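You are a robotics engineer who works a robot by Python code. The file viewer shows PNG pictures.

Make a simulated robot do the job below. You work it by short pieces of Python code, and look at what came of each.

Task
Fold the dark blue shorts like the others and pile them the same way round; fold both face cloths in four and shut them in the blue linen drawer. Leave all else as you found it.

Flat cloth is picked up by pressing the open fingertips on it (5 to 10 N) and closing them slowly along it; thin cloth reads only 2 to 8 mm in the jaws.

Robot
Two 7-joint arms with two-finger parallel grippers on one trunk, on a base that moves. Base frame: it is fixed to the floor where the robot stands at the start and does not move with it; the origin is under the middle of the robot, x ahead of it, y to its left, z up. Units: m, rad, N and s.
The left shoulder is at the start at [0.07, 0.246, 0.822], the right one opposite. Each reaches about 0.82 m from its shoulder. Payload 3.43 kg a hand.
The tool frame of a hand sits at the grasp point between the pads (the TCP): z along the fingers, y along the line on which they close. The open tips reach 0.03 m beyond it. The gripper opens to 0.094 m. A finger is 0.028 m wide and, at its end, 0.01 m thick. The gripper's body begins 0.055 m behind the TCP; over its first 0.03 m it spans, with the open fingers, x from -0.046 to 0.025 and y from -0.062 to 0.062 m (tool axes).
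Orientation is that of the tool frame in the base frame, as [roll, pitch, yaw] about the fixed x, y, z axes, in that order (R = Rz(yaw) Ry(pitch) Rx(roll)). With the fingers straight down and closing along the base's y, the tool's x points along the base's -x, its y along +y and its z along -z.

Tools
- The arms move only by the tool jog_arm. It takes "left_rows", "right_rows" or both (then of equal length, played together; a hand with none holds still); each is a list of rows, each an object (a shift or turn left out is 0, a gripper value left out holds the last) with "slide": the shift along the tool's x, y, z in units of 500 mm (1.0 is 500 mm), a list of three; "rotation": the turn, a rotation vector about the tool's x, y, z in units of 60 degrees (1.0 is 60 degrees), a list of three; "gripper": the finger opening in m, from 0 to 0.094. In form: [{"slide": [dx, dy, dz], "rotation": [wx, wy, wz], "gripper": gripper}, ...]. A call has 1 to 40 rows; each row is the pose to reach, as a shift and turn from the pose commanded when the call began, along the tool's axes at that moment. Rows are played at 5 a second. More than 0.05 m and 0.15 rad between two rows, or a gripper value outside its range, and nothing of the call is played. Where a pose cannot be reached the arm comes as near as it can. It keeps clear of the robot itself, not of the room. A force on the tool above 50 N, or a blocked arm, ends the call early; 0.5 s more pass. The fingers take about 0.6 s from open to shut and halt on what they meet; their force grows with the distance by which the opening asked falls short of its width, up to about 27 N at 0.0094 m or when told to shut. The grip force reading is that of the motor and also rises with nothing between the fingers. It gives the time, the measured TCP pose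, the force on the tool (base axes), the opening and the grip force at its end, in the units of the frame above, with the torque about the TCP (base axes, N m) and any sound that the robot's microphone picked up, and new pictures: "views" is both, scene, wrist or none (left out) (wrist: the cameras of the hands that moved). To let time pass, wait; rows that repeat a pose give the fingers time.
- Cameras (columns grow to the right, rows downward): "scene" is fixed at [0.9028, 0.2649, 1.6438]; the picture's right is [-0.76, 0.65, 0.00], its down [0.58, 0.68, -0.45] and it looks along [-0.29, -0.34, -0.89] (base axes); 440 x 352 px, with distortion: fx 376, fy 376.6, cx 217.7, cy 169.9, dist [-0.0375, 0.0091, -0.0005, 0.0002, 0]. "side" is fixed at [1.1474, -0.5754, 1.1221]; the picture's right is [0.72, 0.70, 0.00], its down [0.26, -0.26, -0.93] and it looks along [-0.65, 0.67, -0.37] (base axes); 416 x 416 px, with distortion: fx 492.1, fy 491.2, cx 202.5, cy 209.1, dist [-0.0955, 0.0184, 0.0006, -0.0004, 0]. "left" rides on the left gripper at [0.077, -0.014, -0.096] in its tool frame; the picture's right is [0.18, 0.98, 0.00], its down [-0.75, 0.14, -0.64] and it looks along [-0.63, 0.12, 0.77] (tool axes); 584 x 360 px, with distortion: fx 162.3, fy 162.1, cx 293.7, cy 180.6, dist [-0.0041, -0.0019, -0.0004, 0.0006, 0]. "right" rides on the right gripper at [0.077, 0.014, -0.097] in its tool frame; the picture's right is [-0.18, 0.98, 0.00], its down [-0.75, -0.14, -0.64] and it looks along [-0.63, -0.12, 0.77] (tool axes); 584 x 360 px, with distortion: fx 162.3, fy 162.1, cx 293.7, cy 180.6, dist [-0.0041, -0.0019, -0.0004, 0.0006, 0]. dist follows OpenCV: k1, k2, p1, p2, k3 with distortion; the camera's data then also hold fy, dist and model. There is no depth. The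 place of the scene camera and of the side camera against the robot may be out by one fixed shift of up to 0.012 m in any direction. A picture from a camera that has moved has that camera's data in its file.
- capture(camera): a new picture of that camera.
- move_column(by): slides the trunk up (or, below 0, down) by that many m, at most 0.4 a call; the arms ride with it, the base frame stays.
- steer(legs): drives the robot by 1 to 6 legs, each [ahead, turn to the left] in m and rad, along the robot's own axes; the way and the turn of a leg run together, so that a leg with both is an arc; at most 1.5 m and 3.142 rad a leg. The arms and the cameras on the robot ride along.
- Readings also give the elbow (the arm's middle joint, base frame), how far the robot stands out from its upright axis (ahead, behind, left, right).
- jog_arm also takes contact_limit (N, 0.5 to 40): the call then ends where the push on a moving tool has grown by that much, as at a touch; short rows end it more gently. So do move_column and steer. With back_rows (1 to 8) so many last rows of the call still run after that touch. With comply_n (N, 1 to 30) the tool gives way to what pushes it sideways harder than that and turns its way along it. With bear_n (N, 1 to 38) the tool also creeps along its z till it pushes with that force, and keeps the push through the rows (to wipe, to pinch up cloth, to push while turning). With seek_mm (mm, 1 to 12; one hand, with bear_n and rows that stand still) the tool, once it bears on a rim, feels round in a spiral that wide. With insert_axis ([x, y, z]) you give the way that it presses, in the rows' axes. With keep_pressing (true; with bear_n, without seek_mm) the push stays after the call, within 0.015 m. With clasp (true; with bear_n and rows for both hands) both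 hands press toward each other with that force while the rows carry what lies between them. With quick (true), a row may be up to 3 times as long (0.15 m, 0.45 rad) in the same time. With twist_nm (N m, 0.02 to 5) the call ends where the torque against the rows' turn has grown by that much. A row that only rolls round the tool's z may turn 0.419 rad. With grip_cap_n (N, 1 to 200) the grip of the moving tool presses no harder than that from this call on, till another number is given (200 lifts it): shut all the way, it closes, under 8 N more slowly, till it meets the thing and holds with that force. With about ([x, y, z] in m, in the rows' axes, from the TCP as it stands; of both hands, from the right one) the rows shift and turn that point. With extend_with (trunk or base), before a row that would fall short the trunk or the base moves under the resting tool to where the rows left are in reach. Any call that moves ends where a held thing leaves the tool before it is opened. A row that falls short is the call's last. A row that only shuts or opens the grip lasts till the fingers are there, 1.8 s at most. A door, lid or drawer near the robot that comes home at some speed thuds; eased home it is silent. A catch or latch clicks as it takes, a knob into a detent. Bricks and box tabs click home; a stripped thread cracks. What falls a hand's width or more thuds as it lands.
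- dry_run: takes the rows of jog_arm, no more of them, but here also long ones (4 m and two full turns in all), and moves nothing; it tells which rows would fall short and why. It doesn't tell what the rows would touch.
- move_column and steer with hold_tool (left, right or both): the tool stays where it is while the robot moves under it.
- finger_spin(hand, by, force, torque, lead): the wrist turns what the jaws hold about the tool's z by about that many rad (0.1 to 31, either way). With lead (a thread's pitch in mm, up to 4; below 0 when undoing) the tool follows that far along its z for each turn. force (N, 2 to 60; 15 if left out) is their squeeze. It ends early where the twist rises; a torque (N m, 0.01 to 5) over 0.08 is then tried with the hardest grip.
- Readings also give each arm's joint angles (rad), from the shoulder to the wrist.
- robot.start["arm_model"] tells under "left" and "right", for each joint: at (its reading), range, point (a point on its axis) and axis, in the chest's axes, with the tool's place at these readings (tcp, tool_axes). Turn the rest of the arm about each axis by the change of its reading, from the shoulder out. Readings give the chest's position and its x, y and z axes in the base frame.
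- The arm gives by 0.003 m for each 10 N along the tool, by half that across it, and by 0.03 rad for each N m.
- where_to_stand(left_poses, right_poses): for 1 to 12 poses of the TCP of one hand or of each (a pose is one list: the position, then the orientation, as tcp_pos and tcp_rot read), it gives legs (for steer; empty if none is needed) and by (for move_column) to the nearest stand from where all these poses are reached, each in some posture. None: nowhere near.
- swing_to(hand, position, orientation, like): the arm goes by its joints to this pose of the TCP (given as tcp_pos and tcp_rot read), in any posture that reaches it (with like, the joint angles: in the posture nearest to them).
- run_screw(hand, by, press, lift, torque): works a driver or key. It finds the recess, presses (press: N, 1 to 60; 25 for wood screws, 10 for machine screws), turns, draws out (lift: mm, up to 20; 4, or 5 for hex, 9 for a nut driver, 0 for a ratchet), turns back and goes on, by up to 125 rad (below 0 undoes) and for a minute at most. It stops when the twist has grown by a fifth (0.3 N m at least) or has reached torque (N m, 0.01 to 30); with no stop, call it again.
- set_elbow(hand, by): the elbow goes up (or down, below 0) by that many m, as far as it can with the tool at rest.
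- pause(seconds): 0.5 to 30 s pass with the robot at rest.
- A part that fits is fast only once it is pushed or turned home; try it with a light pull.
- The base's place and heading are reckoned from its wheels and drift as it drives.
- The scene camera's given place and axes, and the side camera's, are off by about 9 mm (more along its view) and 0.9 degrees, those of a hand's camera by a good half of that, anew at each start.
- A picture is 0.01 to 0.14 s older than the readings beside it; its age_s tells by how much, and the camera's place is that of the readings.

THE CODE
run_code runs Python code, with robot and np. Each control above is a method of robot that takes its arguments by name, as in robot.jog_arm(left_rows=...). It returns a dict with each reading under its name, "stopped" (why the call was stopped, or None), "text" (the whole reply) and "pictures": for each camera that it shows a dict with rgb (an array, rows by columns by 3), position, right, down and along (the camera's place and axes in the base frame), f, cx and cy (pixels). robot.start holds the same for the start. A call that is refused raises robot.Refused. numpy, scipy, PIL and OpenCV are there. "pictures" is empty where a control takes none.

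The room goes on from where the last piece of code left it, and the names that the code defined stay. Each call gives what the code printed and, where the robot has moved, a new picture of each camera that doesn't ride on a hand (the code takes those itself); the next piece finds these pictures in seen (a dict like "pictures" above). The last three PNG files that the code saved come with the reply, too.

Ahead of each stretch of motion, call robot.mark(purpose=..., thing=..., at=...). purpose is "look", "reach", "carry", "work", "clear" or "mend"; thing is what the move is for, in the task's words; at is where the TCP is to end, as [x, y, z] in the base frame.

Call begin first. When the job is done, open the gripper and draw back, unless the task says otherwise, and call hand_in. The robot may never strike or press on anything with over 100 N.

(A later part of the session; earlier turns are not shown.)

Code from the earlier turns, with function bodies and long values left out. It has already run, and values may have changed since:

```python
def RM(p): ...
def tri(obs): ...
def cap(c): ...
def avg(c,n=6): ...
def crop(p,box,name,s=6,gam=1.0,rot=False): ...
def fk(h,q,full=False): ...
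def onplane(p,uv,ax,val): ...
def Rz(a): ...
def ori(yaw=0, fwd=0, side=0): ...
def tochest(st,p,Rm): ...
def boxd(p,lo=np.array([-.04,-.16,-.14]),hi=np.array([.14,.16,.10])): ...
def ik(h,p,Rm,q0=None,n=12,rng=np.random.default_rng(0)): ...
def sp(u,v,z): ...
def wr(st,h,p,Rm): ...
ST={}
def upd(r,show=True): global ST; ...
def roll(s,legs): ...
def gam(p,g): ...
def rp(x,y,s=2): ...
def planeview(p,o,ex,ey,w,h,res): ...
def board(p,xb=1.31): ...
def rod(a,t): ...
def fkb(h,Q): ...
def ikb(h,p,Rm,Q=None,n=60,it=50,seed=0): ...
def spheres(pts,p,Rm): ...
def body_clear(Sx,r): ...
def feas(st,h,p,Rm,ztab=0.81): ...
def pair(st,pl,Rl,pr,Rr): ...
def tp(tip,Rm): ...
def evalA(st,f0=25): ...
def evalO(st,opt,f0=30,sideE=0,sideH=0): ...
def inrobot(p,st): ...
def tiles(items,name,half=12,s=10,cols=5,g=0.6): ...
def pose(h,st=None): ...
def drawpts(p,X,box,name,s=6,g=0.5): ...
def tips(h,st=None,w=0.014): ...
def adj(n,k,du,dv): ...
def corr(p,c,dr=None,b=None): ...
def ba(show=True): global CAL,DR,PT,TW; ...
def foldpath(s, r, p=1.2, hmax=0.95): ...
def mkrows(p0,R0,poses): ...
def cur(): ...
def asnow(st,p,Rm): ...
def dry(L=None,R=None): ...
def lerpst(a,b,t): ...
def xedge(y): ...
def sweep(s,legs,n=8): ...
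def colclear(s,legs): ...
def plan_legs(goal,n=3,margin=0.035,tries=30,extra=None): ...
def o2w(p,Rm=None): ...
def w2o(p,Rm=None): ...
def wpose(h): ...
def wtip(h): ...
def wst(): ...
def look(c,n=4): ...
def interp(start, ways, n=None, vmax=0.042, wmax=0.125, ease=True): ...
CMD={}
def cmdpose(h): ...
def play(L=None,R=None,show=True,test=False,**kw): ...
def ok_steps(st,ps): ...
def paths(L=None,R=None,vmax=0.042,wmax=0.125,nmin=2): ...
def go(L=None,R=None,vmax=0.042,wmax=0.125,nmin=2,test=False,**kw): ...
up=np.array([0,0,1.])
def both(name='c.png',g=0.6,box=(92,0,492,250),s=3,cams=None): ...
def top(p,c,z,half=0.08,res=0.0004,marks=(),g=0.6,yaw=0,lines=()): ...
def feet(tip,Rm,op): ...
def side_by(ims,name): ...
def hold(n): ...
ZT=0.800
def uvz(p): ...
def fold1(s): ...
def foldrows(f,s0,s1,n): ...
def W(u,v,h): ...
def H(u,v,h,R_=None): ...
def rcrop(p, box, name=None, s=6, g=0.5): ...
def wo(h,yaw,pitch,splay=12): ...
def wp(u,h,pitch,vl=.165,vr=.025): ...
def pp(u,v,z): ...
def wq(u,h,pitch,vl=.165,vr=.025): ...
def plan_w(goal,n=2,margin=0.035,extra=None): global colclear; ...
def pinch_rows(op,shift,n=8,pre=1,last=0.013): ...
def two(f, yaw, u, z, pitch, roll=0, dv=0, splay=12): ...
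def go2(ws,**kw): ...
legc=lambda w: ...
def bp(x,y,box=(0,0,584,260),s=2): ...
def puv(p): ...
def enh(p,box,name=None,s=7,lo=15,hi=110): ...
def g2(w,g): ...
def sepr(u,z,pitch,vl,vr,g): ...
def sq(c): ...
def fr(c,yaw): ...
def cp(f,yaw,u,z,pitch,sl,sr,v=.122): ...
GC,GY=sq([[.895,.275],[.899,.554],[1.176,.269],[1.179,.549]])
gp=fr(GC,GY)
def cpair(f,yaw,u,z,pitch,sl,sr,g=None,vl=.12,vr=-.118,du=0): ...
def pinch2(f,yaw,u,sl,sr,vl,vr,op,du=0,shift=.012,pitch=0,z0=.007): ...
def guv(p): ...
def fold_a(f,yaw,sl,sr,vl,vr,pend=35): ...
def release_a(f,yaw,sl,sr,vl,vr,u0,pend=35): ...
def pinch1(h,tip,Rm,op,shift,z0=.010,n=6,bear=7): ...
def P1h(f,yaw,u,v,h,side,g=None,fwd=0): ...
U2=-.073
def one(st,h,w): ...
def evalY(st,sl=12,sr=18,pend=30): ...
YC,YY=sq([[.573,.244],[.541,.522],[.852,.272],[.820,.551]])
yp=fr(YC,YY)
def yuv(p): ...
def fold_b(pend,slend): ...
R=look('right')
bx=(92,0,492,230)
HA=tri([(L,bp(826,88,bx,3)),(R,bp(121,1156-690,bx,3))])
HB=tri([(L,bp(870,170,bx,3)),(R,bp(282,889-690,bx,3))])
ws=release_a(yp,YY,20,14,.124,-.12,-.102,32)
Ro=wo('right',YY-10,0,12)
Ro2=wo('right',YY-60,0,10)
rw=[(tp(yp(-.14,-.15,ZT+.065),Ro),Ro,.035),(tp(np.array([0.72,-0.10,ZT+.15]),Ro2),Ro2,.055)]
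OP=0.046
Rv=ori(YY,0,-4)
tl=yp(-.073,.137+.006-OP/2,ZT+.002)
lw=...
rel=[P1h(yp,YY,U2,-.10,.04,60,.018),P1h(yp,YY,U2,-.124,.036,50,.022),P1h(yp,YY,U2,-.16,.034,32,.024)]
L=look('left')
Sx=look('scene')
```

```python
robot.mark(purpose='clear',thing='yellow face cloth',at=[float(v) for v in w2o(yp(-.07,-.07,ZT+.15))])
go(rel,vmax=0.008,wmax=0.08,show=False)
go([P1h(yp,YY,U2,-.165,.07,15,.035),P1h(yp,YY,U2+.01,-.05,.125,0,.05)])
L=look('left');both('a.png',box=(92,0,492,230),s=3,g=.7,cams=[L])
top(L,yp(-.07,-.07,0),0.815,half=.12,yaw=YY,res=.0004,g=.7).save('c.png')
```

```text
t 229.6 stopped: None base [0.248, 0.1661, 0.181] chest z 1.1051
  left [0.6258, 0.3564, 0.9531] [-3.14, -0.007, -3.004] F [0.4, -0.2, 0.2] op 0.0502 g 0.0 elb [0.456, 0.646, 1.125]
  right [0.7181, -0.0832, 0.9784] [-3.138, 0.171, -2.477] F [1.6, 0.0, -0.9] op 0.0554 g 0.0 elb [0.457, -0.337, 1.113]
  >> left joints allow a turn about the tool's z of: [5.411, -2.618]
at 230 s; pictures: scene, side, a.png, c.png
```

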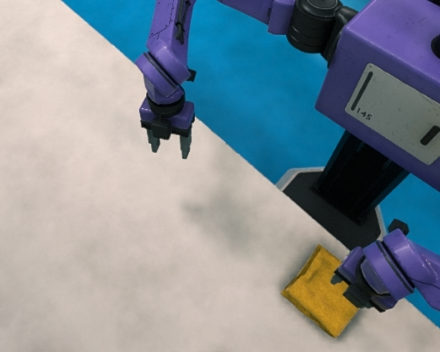

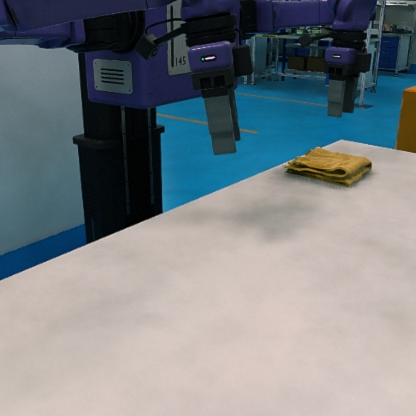

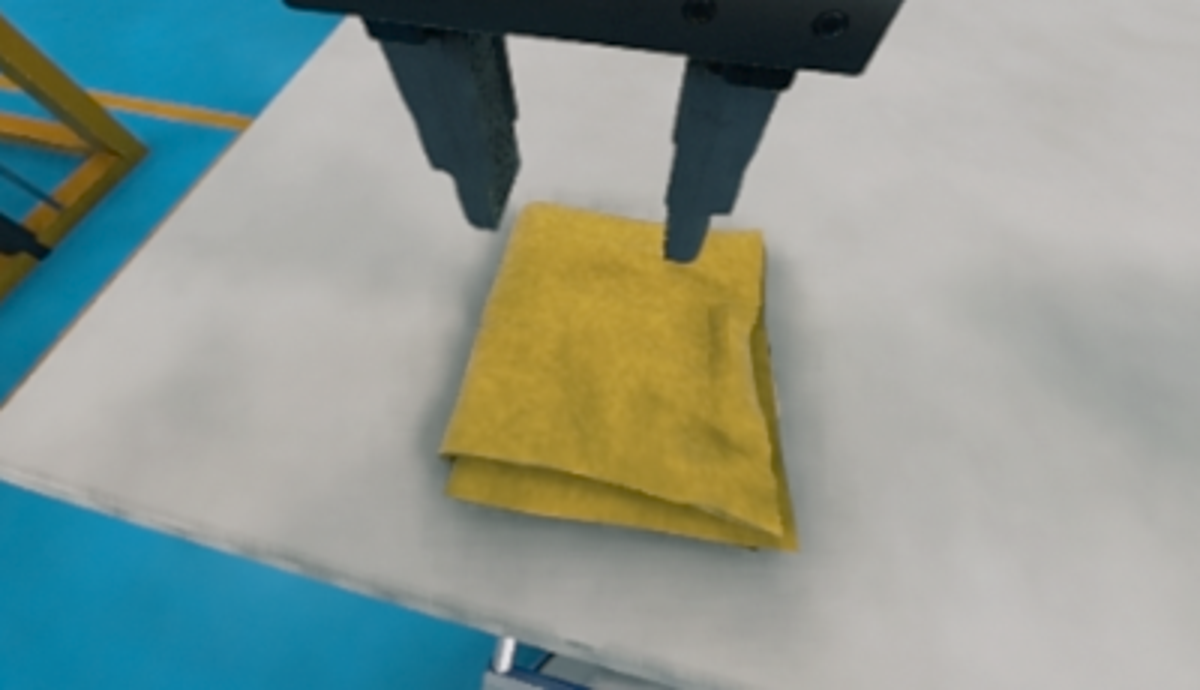

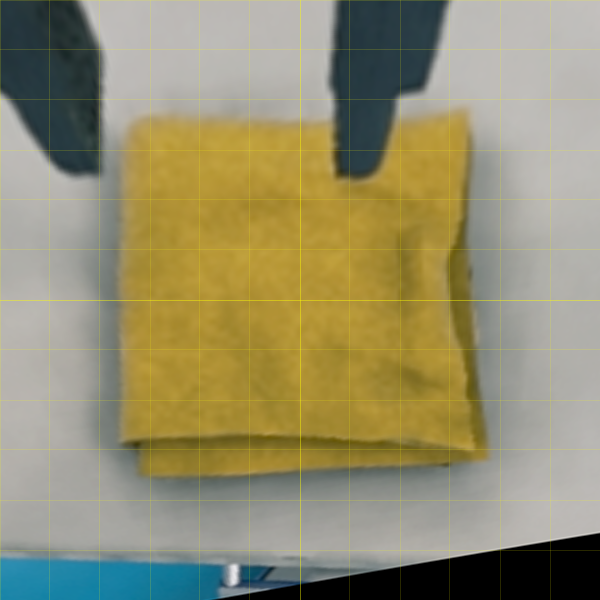

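```python
HC=(HA[0]+HB[0])/2;DYAW=4.2;DA=Rz(DYAW);print(HC,np.degrees(np.arctan2(HA[0][0]-HB[0][0],HB[0][1]-HA[0][1])))
def dp(u,v,z): return np.r_[HC[:2],0]+DA@[u,v,0]+[0,0,z]
def hpose(h,pull,pitch=65,splay=0,g=None,back=0.012):
    Rm=wo(h,DYAW,pitch,splay);return (dp(-pull,0,HC[2])-Rm[:,2]*back,Rm,g)
def one2(st,h,w):
    a=feas(st,h,w[0],w[1],ztab=0.3);return None if a is None else round(float(a[3].max()),3)
now=wst()
Rg=wo('left',GY,9,0);print('left near edge',one(now,'left',(tp(gp(-.118,-.07,ZT+.005),Rg),Rg)))
Rg=wo('right',GY,9,28);print('right near edge',one(now,'right',(tp(gp(-.118,-.08,ZT+.008),Rg),Rg)))
for f in(15,20,25,30): print('right, right edge',f,one(now,'right',P1h(gp,GY,-.072,-.115,.008,8,None,f)))
for h,ys in(('left',(0.03,0.10,0.16)),('right',(0.2,0.28,0.36))):
  for z in(1.02,1.10):
    for x in(-0.03,0.04):
      for y in ys:
        st=(x,y,5,z);Ry=wo('left',YY,9,0);Ry2=wo('right',YY,9,12)
        print(h,st,[[one2(st,h,hpose(h,p,60,sp_)) for p in(0,.15,.28)] for sp_ in(0,20)],'yellow L',one(st,'left',(tp(yp(-.118,-.07,ZT+.005),Ry),Ry)),'R',one(st,'right',(tp(yp(-.118,-.07,ZT+.005),Ry2),Ry2)))
```

```text
[0.50250959 0.29429535 0.70561881] 4.476555791581431
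left near edge 0.065
right near edge 0.045
right, right edge 15 None
right, right edge 20 None
right, right edge 25 0.029
right, right edge 30 0.04
left (-0.03, 0.03, 5, 1.02) [[0.155, 0.08, None], [0.165, 0.133, None]] yellow L 0.122 R None
left (-0.03, 0.1, 5, 1.02) [[0.137, 0.06, None], [0.153, 0.087, None]] yellow L 0.109 R None
left (-0.03, 0.16, 5, 1.02) [[0.118, 0.057, 0.023], [0.138, 0.069, None]] yellow L 0.096 R 0.038
left (0.04, 0.03, 5, 1.02) [[0.145, None, None], [0.175, None, None]] yellow L 0.139 R None
left (0.04, 0.1, 5, 1.02) [[0.125, None, None], [0.152, None, None]] yellow L 0.127 R 0.032
left (0.04, 0.16, 5, 1.02) [[0.114, 0.024, 0.023], [0.131, None, None]] yellow L 0.113 R 0.059
left (-0.03, 0.03, 5, 1.1) [[0.144, 0.134, 0.116], [0.156, 0.173, 0.157]] yellow L 0.12 R None
left (-0.03, 0.1, 5, 1.1) [[0.126, 0.107, 0.095], [0.142, 0.139, 0.121]] yellow L 0.107 R None
left (-0.03, 0.16, 5, 1.1) [[0.107, 0.099, 0.088], [0.127, 0.115, 0.101]] yellow L 0.093 R 0.034
left (0.04, 0.03, 5, 1.1) [[0.155, 0.119, 0.118], [0.166, 0.162, 0.161]] yellow L 0.14 R None
left (0.04, 0.1, 5, 1.1) [[0.137, 0.098, 0.098], [0.154, 0.125, 0.124]] yellow L 0.126 R 0.028
left (0.04, 0.16, 5, 1.1) [[0.116, 0.091, 0.089], [0.137, 0.105, 0.099]] yellow L 0.112 R 0.057
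right (-0.03, 0.2, 5, 1.02) [[0.067, 0.054, 0.023], [0.091, 0.065, 0.029]] yellow L 0.085 R 0.058
right (-0.03, 0.28, 5, 1.02) [[0.097, 0.049, 0.023], [0.121, 0.06, 0.029]] yellow L 0.059 R 0.088
right (-0.03, 0.36, 5, 1.02) [[0.126, 0.045, None], [0.146, 0.057, None]] yellow L 0.023 R 0.112
right (0.04, 0.2, 5, 1.02) [[0.063, 0.024, 0.023], [0.091, 0.031, 0.03]] yellow L 0.102 R 0.075
right (0.04, 0.28, 5, 1.02) [[0.096, 0.023, 0.023], [0.113, 0.03, 0.029]] yellow L 0.079 R 0.102
right (0.04, 0.36, 5, 1.02) [[0.104, 0.023, 0.023], [0.12, None, None]] yellow L 0.05 R 0.125
right (-0.03, 0.2, 5, 1.1) [[0.054, 0.054, 0.054], [0.078, 0.086, 0.086]] yellow L 0.082 R 0.054
right (-0.03, 0.28, 5, 1.1) [[0.086, 0.091, 0.093], [0.108, 0.103, 0.091]] yellow L 0.056 R 0.085
right (-0.03, 0.36, 5, 1.1) [[0.116, 0.094, 0.088], [0.135, 0.114, 0.097]] yellow L 0.018 R 0.109
right (0.04, 0.2, 5, 1.1) [[0.053, 0.051, 0.051], [0.081, 0.085, 0.077]] yellow L 0.101 R 0.072
right (0.04, 0.28, 5, 1.1) [[0.087, 0.09, 0.09], [0.114, 0.096, 0.095]] yellow L 0.077 R 0.1
right (0.04, 0.36, 5, 1.1) [[0.12, 0.089, 0.09], [0.141, 0.106, 0.102]] yellow L 0.048 R 0.124
at 230 s; pictures: none, as the robot has not moved
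```

```python
OP=0.058;Rg=wo('left',GY,9,0);tg=gp(-.114,-.072,ZT+.005)
Rm=wo('left',GY+45,4,0)
lw=[(tp(gp(-.22,-.07,ZT+.11),Rm),Rm,OP),(tp(tg+up*.06,Rg),Rg,OP)]
go(lw+[(tp(tg,Rg),Rg,OP)],test=True)
robot.mark(purpose='reach',thing='green face cloth',at=[float(v) for v in w2o(tp(tg,Rg))])
go(lw)
L=look('left');both('a.png',box=(92,0,492,230),s=3,g=.7,cams=[L])
side_by([top(L,tg,z,lines=feet(tg,Rg,OP),yaw=GY,res=.0003,g=.7) for z in(0.805,0.82)],'b.png')
```

```text
19 rows
every row is in reach
t 233.3 stopped: None base [0.248, 0.1661, 0.181] chest z 1.104
  left [0.9034, 0.3664, 0.8908] [2.99, 0.002, 1.587] F [0.3, 0.6, 0.1] op 0.0562 g 0.0 elb [0.555, 0.469, 1.064]
  right [0.7182, -0.0832, 0.9785] [-3.138, 0.171, -2.477] F [1.1, 0.1, -0.7] op 0.0554 g 0.1 elb [0.457, -0.336, 1.112]
  >> left joints allow a turn about the tool's z of: [2.269, -3.491]
at 233 s; pictures: scene, side, a.png, b.png
```

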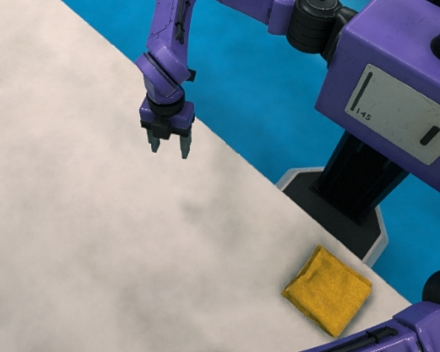

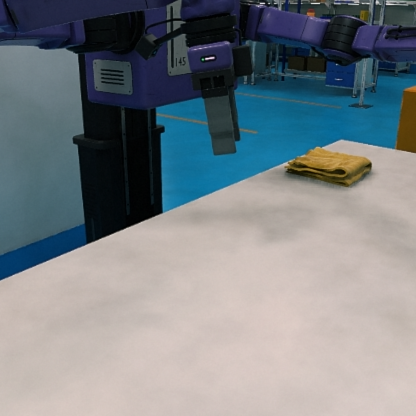

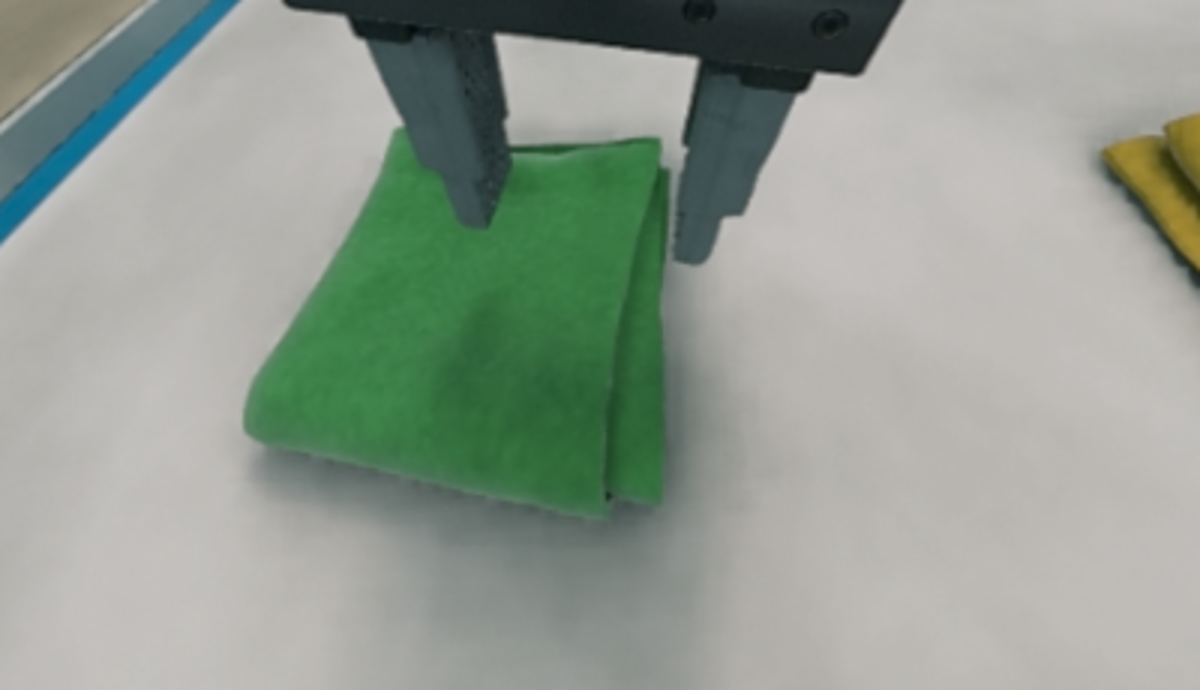

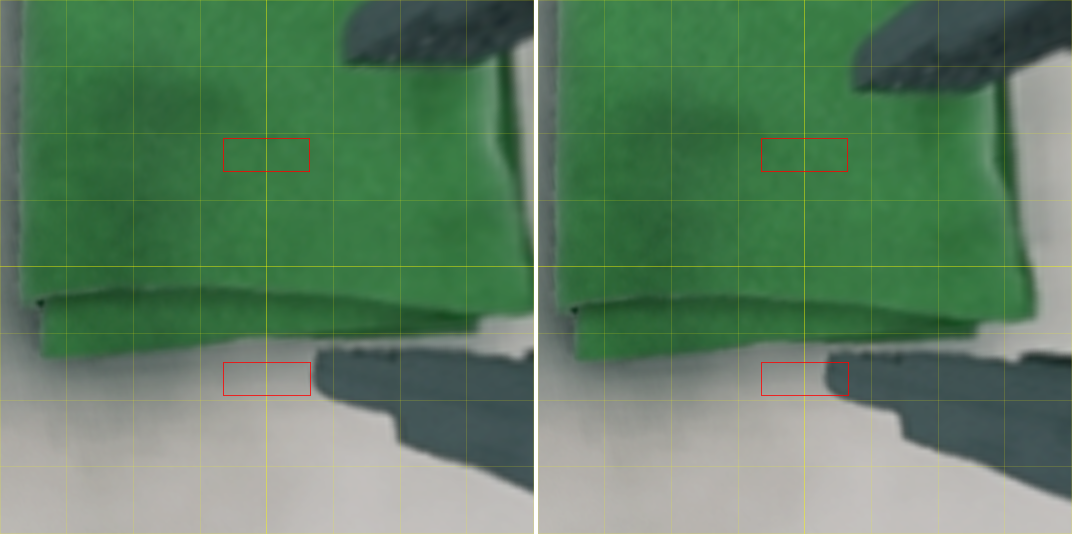

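```python
tg=gp(-.112,-.078,ZT+.005)
robot.mark(purpose='work',thing='green face cloth',at=[float(v) for v in w2o(tp(tg,Rg))])
pinch1('left',tg,Rg,OP,.019,z0=.009,n=8,bear=8)
print(guv(wtip('left')))
L=look('left');both('a.png',box=(142,40,442,210),s=4,g=.7,cams=[L])
robot.mark(purpose='carry',thing='green face cloth',at=[0.40,0.2,0.72])
go([(tp(gp(-.085,-.078,ZT+.06),Rg),Rg)],vmax=0.02)
L=look('left');both('b.png',box=(142,40,442,210),s=4,g=.7,cams=[L])
```

```text
t 238.3 stopped: None base [0.248, 0.1661, 0.181] chest z 1.1046
  left [0.9192, 0.3619, 0.8396] [2.979, -0.002, 1.588] F [-1.6, -0.9, 6.0] op 0.0202 g 3.9 elb [0.558, 0.405, 1.064]
  right [0.7173, -0.0836, 0.9787] [-3.138, 0.171, -2.477] F [1.4, 0.1, -0.6] op 0.0554 g 0.1 elb [0.457, -0.336, 1.112]
  >> left hand out of reach, approached as far as the arm can: row 12 (row 12: the arm is stretched; short by 0.002 m and 0.0 rad) | left joints allow a turn about the tool's z of: [0.0, 0.0]
[-0.09820302 -0.07835893  0.80999573]
t 238.8 stopped: None base [0.248, 0.1661, 0.181] chest z 1.1042
  left [0.9193, 0.3621, 0.8394] [2.979, -0.003, 1.59] F [-0.5, -0.1, 6.5] op 0.0204 g 4.2 elb [0.558, 0.394, 1.068]
  right [0.7171, -0.0839, 0.9788] [-3.138, 0.173, -2.477] F [1.2, 0.0, -0.5] op 0.0554 g 0.1 elb [0.457, -0.336, 1.112]
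  >> left hand out of reach, approached as far as the arm can: row 1 (row 1: the arm is stretched; short by 0.014 m and 0.0 rad) | left joints allow a turn about the tool's z of: [2.094, -3.84]
at 239 s; pictures: scene, side, a.png, b.png
```

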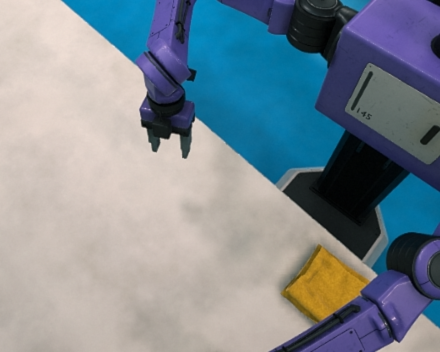

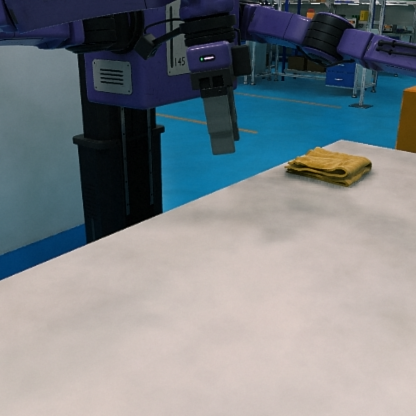

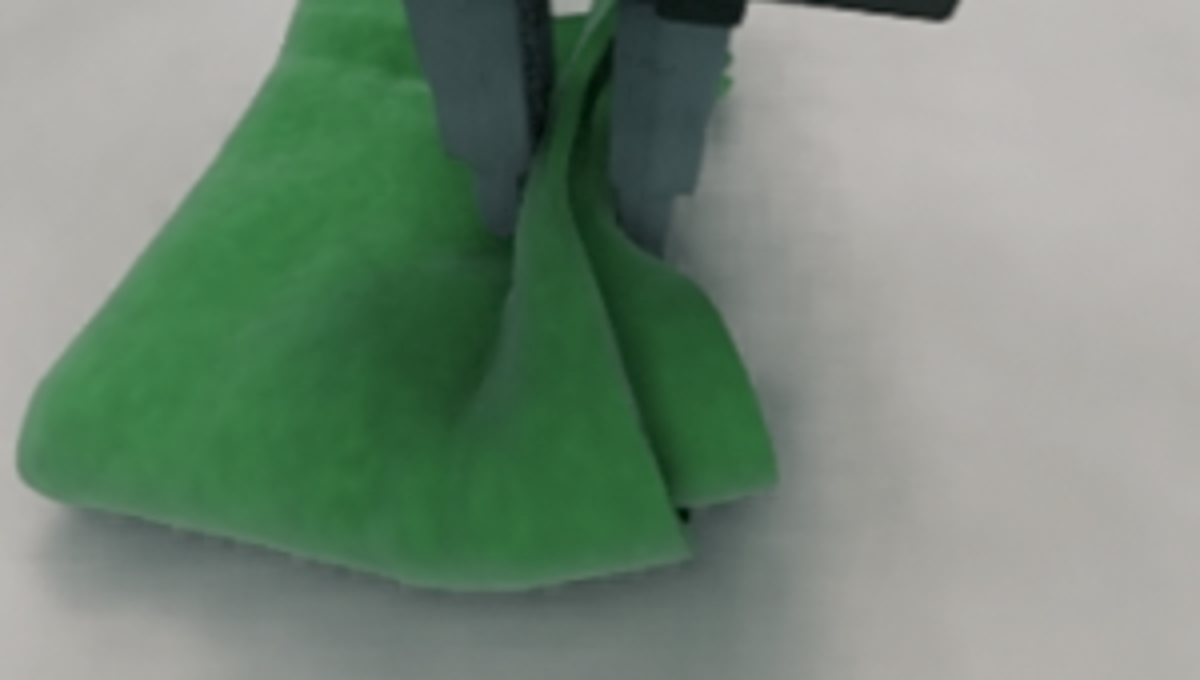

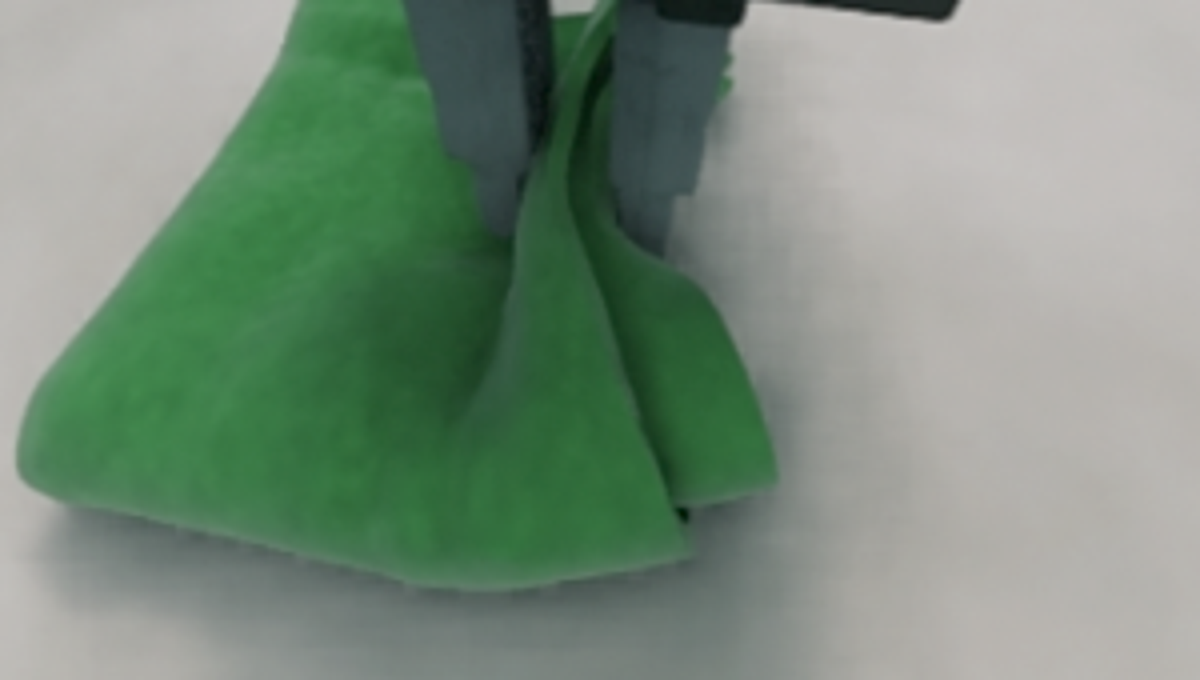

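```python
robot.mark(purpose='work',thing='green face cloth',at=[float(v) for v in pose('left')[0]])
rows=[{'slide':[0,0,0],'gripper':0.0} for i in range(3)]
r=upd(robot.jog_arm(left_rows=rows));CMD.clear()
Rg2=wo('left',GY,14,0)
w=[(tp(gp(-.098,-.078,ZT+.04),wo('left',GY,12,0)),wo('left',GY,12,0)),(tp(gp(-.10,-.078,ZT+.075),Rg2),Rg2)]
t=go(w,test=True)
if ST['left_opening']<0.019 and t.get('every row is in reach') is not None:
    robot.mark(purpose='carry',thing='green face cloth',at=[0.40,0.2,0.72])
    go(w,vmax=0.02)
L=look('left');both('b.png',box=(142,40,442,210),s=4,g=.7,cams=[L])
```

```text
t 240.0 stopped: None base [0.248, 0.1661, 0.181] chest z 1.1042
  left [0.9197, 0.3621, 0.8407] [2.976, 0.002, 1.59] F [-0.7, 0.1, 9.8] op 0.0128 g 25.5 elb [0.558, 0.394, 1.069]
  right [0.7167, -0.0836, 0.9791] [-3.138, 0.173, -2.477] F [1.2, 0.0, 0.0] op 0.0554 g 0.0 elb [0.457, -0.336, 1.112]
  >> left joints allow a turn about the tool's z of: [2.094, -3.84]
2 rows
every row is in reach
t 241.4 stopped: None base [0.2479, 0.1661, 0.181] chest z 1.1047
  left [0.9145, 0.3628, 0.8993] [2.906, -0.002, 1.592] F [-0.2, -0.2, -0.3] op 0.0118 g 22.7 elb [0.554, 0.474, 1.064]
  right [0.7181, -0.0832, 0.9786] [-3.138, 0.171, -2.477] F [1.1, -0.5, -0.8] op 0.0554 g 0.0 elb [0.457, -0.336, 1.113]
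  >> left joints allow a turn about the tool's z of: [2.269, -3.491]
at 241 s; pictures: scene, side, b.png
```

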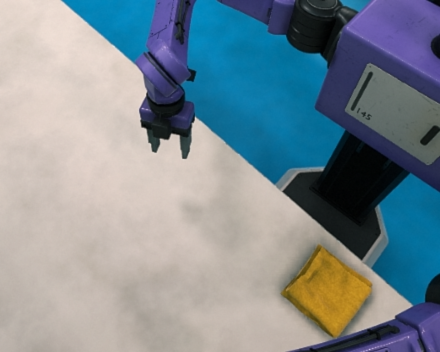

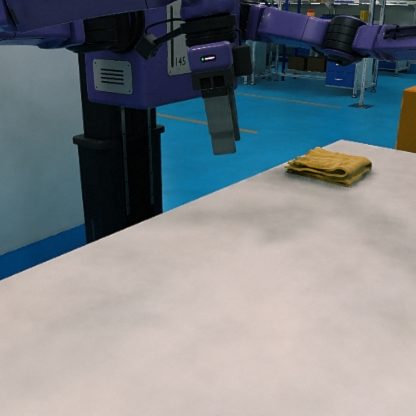

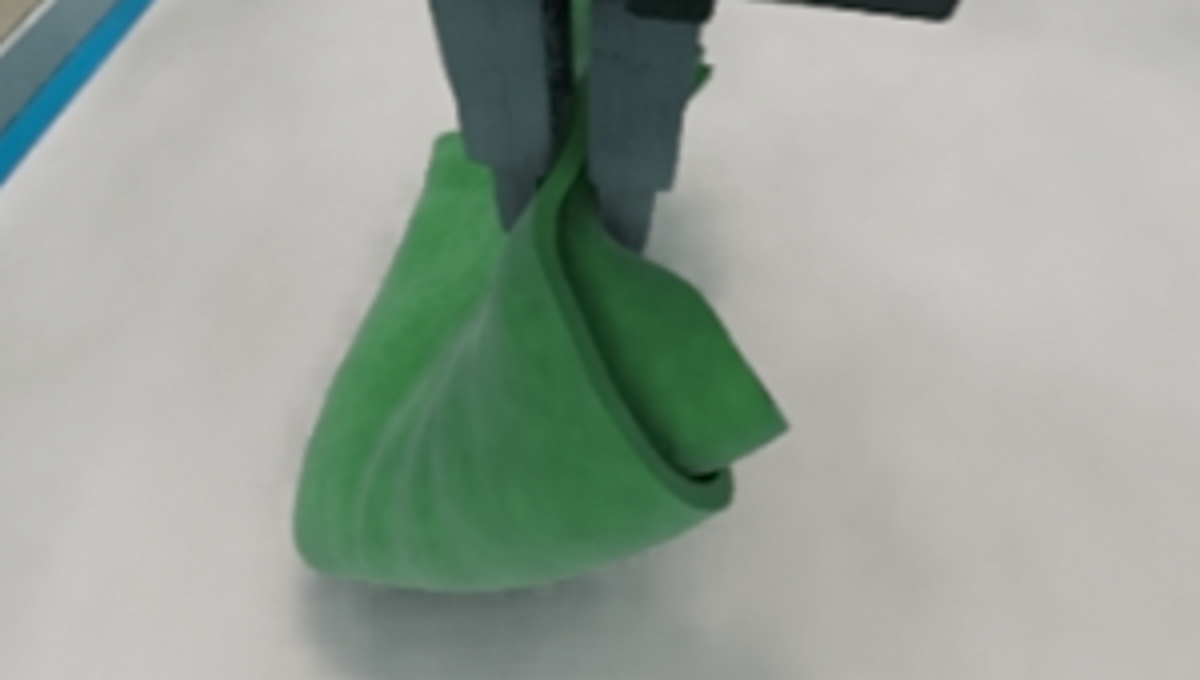

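```python
Rh_=wo('left',DYAW+2,8,0)
w=[(tp(gp(-.12,-.075,ZT+.15),Rg2),Rg2),(tp(np.array([0.72,0.40,ZT+.19]),Rh_),Rh_)]
go(w,vmax=0.028)
l2=plan_w((0.0,0.16,5),2,margin=0.03)
upd(robot.steer(legs=l2));CMD.clear();print(wst())
L=look('left');R=look('right');both('a.png',box=(0,0,584,300),s=2,g=.8)
Dx=look('side');crop(Dx,(180,40,416,220),'b.png',5,.7)
```

```text
t 244.4 stopped: None base [0.248, 0.1661, 0.181] chest z 1.1036
  left [0.7002, 0.4184, 1.0192] [2.997, -0.004, 1.707] F [-0.1, -0.7, -0.1] op 0.0116 g 22.3 elb [0.454, 0.648, 1.106]
  right [0.7184, -0.0831, 0.9784] [-3.138, 0.171, -2.477] F [1.4, -0.7, -0.3] op 0.0554 g 0.1 elb [0.457, -0.336, 1.112]
  >> left joints allow a turn about the tool's z of: [3.665, -4.363]
[[-0.123, -0.2351], [-0.1327, 0.177]] cost 0.285 clear 0.326
t 247.8 stopped: None base [-0.0139, 0.1507, 0.122] chest z 1.1036
  left [0.4547, 0.3801, 1.0192] [2.999, -0.002, 1.66] F [-0.2, 0.0, -0.1] op 0.0116 g 21.7 elb [0.22, 0.622, 1.107]
  right [0.4468, -0.1212, 0.9781] [-3.136, 0.168, -2.529] F [1.5, 0.0, -0.8] op 0.0554 g 0.1 elb [0.173, -0.361, 1.112]
(np.float64(-0.00708771374094256), np.float64(0.1571868681597056), np.float64(4.948356114961016), 1.1036)
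at 250 s; pictures: scene, side, a.png, b.png
```

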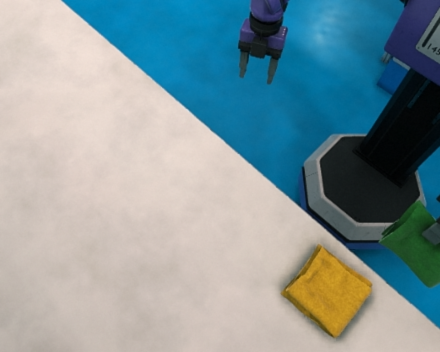

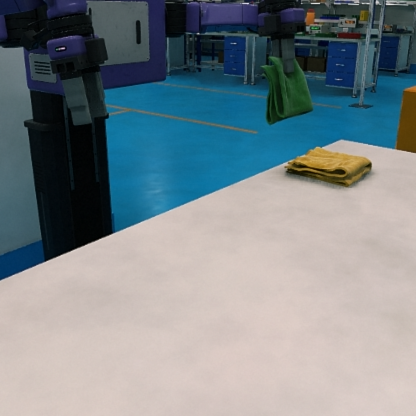

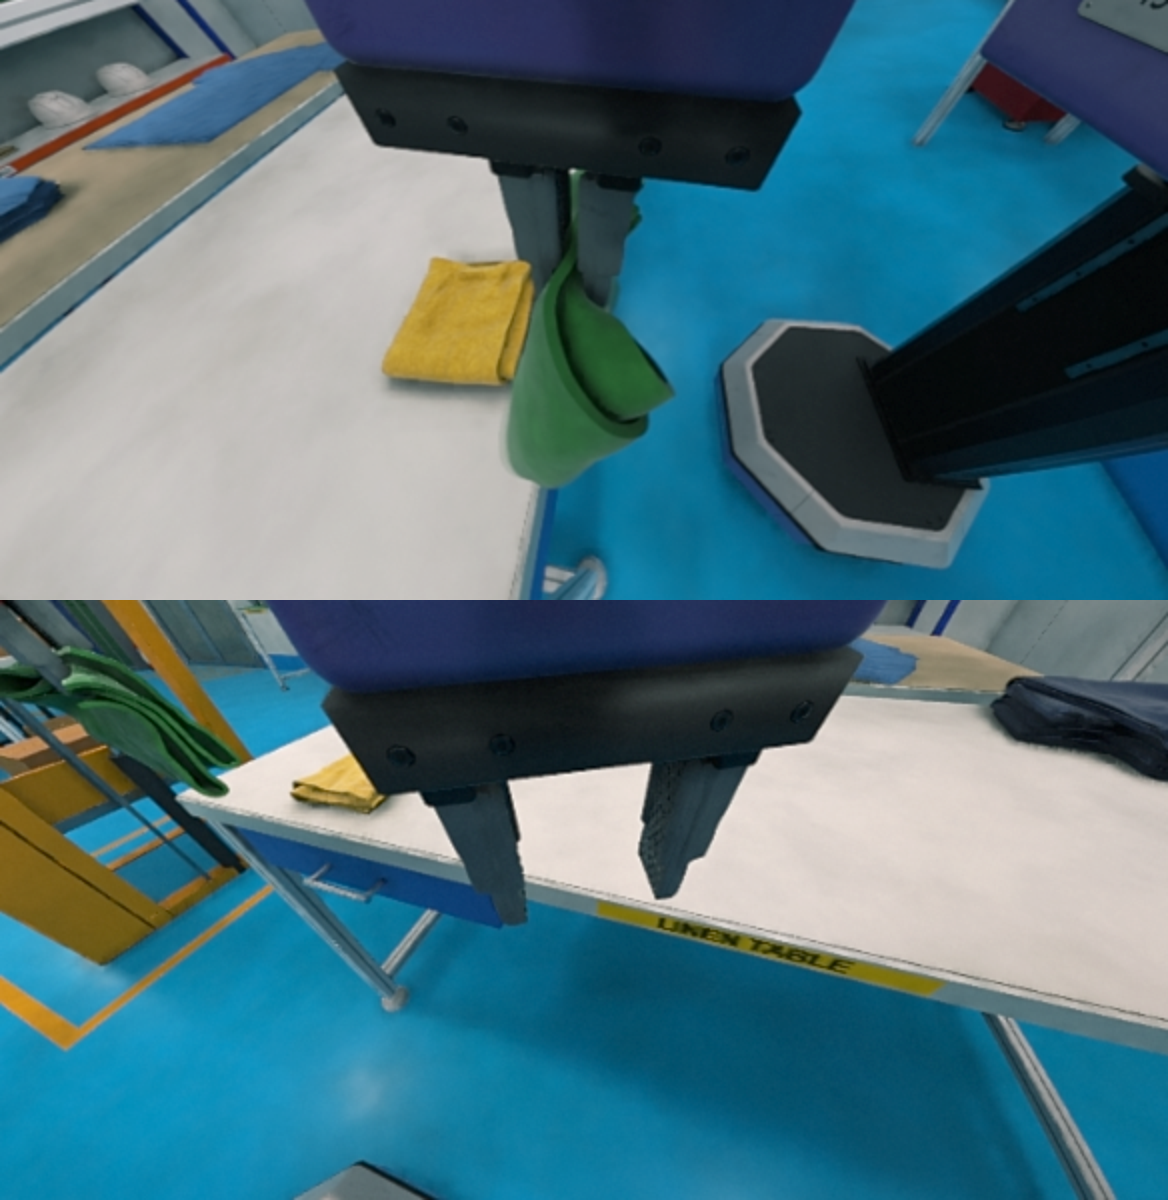

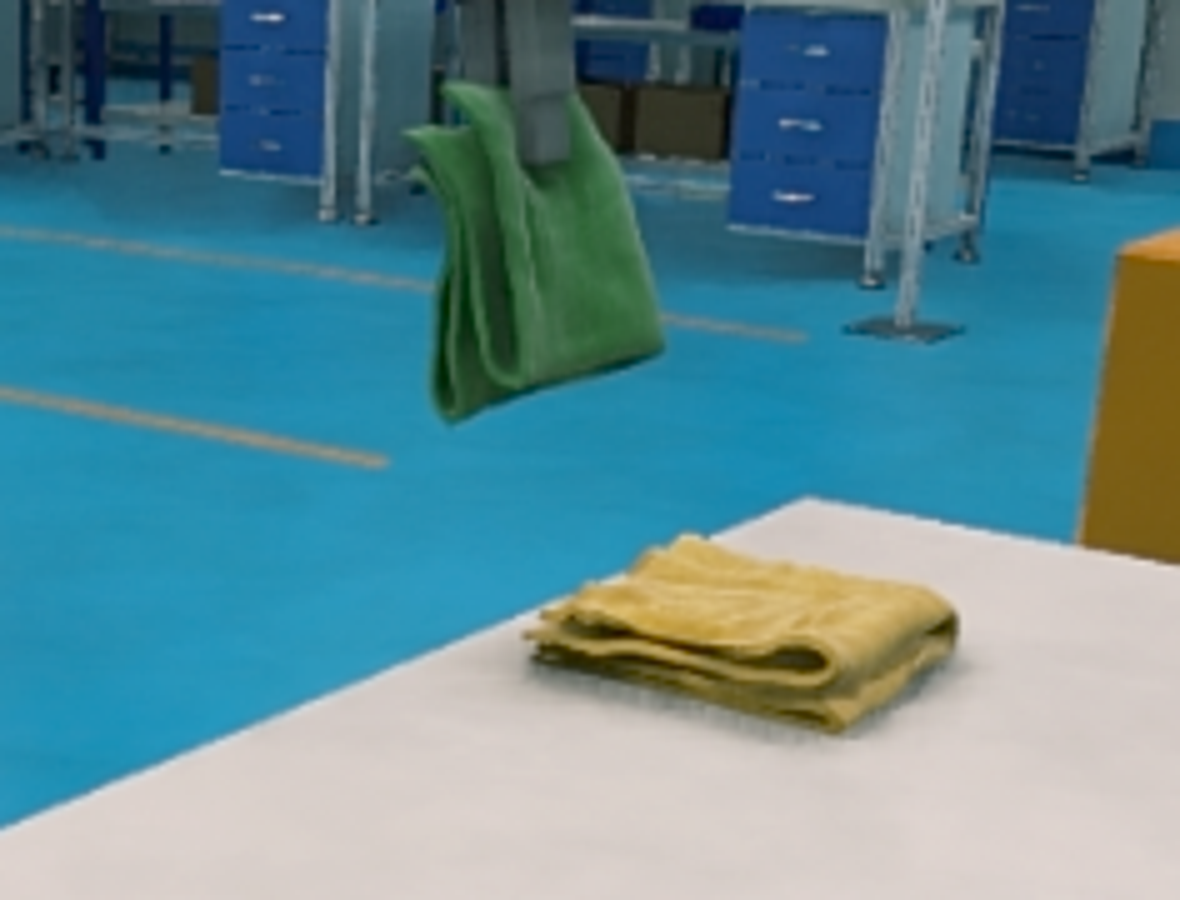

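```python
PIT,SPL=62,20
def hp(pull,g=None,dz=0,back=0.012):
    p,Rm,_=hpose('right',pull,PIT,SPL,None,back);return (p+up*dz,Rm,g)
Rm=wo('right',DYAW-25,30,15)
rw=[(np.array([0.38,0.08,0.86]),Rm,0.05),hp(0,0.045,back=0.075)]
go(None,rw+[hp(0,0.045),hp(.15),hp(.29)],test=True)
robot.mark(purpose='reach',thing='blue linen drawer',at=[float(v) for v in w2o(hp(0)[0])])
go(None,rw)
R=look('right');both('a.png',box=(0,0,584,300),s=2,g=.7,cams=[R])
drawpts(R,np.array([HA[0],HB[0],HC]),(150,60,450,260),'b.png',4,.7)
```

```text
27 rows
right hand would fall short: row 6, 7, 8, 9, 10, 11, 12 (row 6: joint 4 at its end (1 is at the shoulder); short by 0.009 m and 0.035 rad; another posture of the arm reaches the last pose; with extend_with the robot looks for a place from which the rows are in reach)
t 251.3 stopped: None base [-0.0139, 0.1507, 0.122] chest z 1.1037
  left [0.454, 0.38, 1.0197] [2.999, -0.002, 1.66] F [0.1, -0.3, -0.5] op 0.0116 g 22.0 elb [0.22, 0.622, 1.107]
  right [0.3998, -0.0279, 0.9277] [-2.904, 0.241, -2.192] F [1.9, 0.0, -1.0] op 0.0524 g 0.2 elb [0.208, -0.347, 1.107]
  >> right hand out of reach, approached as far as the arm can: row 5 (row 5: joint 4 at its end (1 is at the shoulder); short by 0.006 m and 0.017 rad) | right joints allow a turn about the tool's z of: [2.094, -3.84]
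at 252 s; pictures: scene, side, a.png, b.png
```

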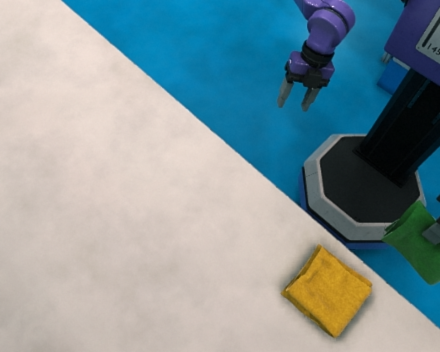

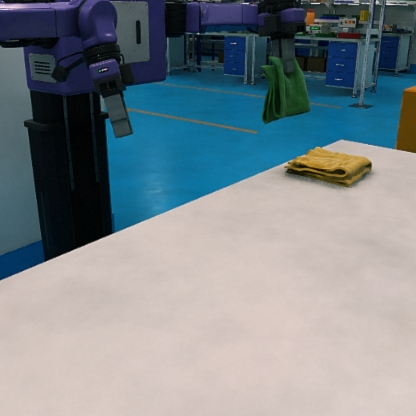

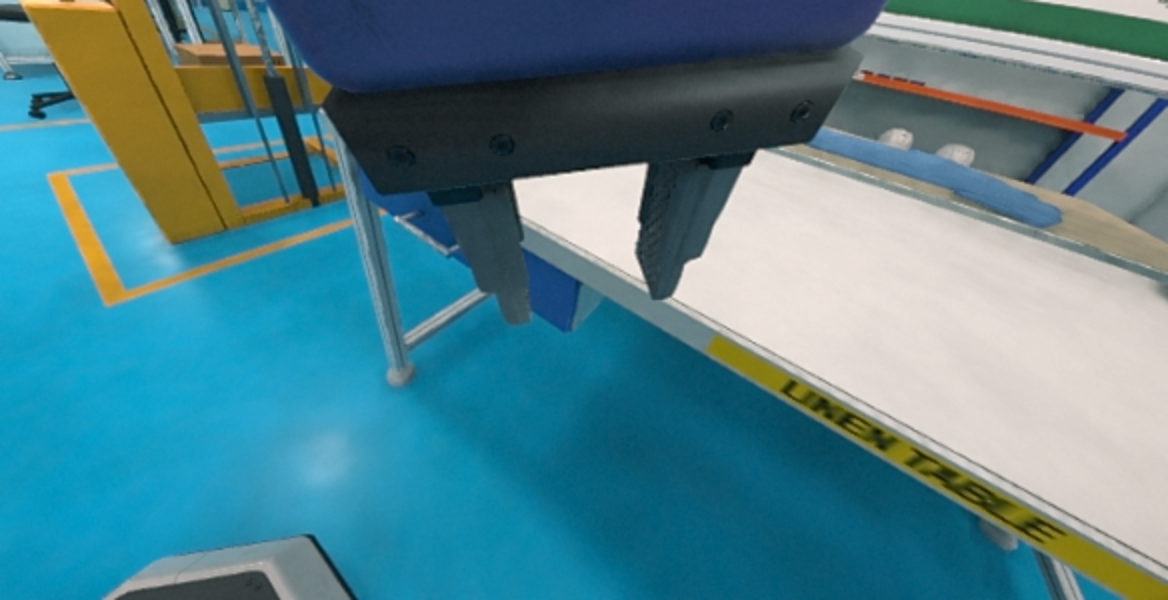

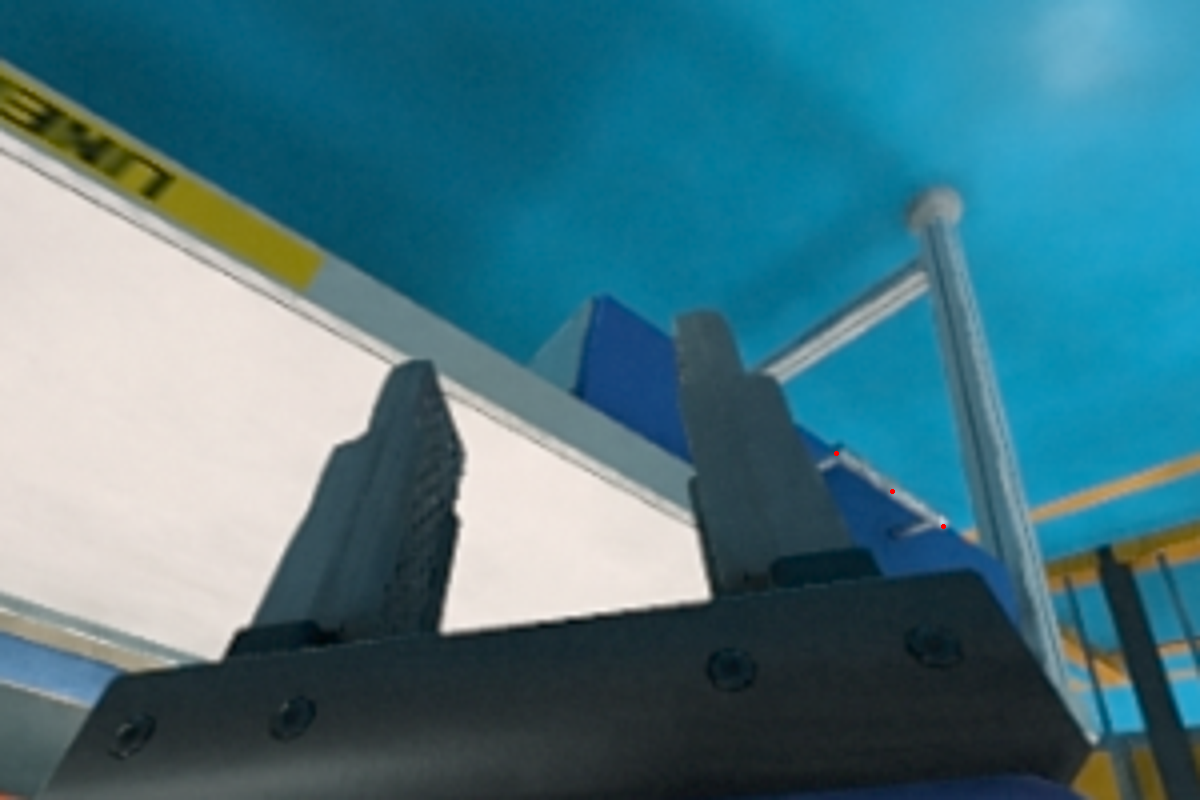

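```python
def okrun(L=None,R=None,**kw):
    t=go(L,R,test=True,**kw);return 'every row is in reach' in t['text']
Rm=wo('right',DYAW-22,18,14);Rm2=wo('right',DYAW-8,38,17)
rw=[(np.array([0.425,0.09,0.865]),Rm,0.05),(np.array([0.435,0.2,0.79]),Rm2,0.047),hp(0,0.045,back=0.07)]
if okrun(None,rw+[hp(0,0.045),hp(.15),hp(.29)]):
    go(None,rw)
    R=look('right');both('a.png',box=(0,0,584,300),s=2,g=.7,cams=[R])
    drawpts(R,np.array([HA[0],HB[0],HC]),(150,60,450,260),'b.png',4,.7)
```

```text
25 rows
every row is in reach
t 255.2 stopped: None base [-0.0139, 0.1507, 0.122] chest z 1.1041
  left [0.454, 0.3802, 1.0195] [2.999, -0.002, 1.66] F [0.0, 0.1, -1.2] op 0.0116 g 21.3 elb [0.22, 0.622, 1.107]
  right [0.4348, 0.2764, 0.737] [-2.035, 0.166, -1.152] F [3.9, 0.5, -3.4] op 0.0464 g 0.0 elb [0.36, -0.0781, 1.002]
  >> right joints allow a turn about the tool's z of: [1.92, -2.094]
at 255 s; pictures: scene, side, a.png, b.png
```

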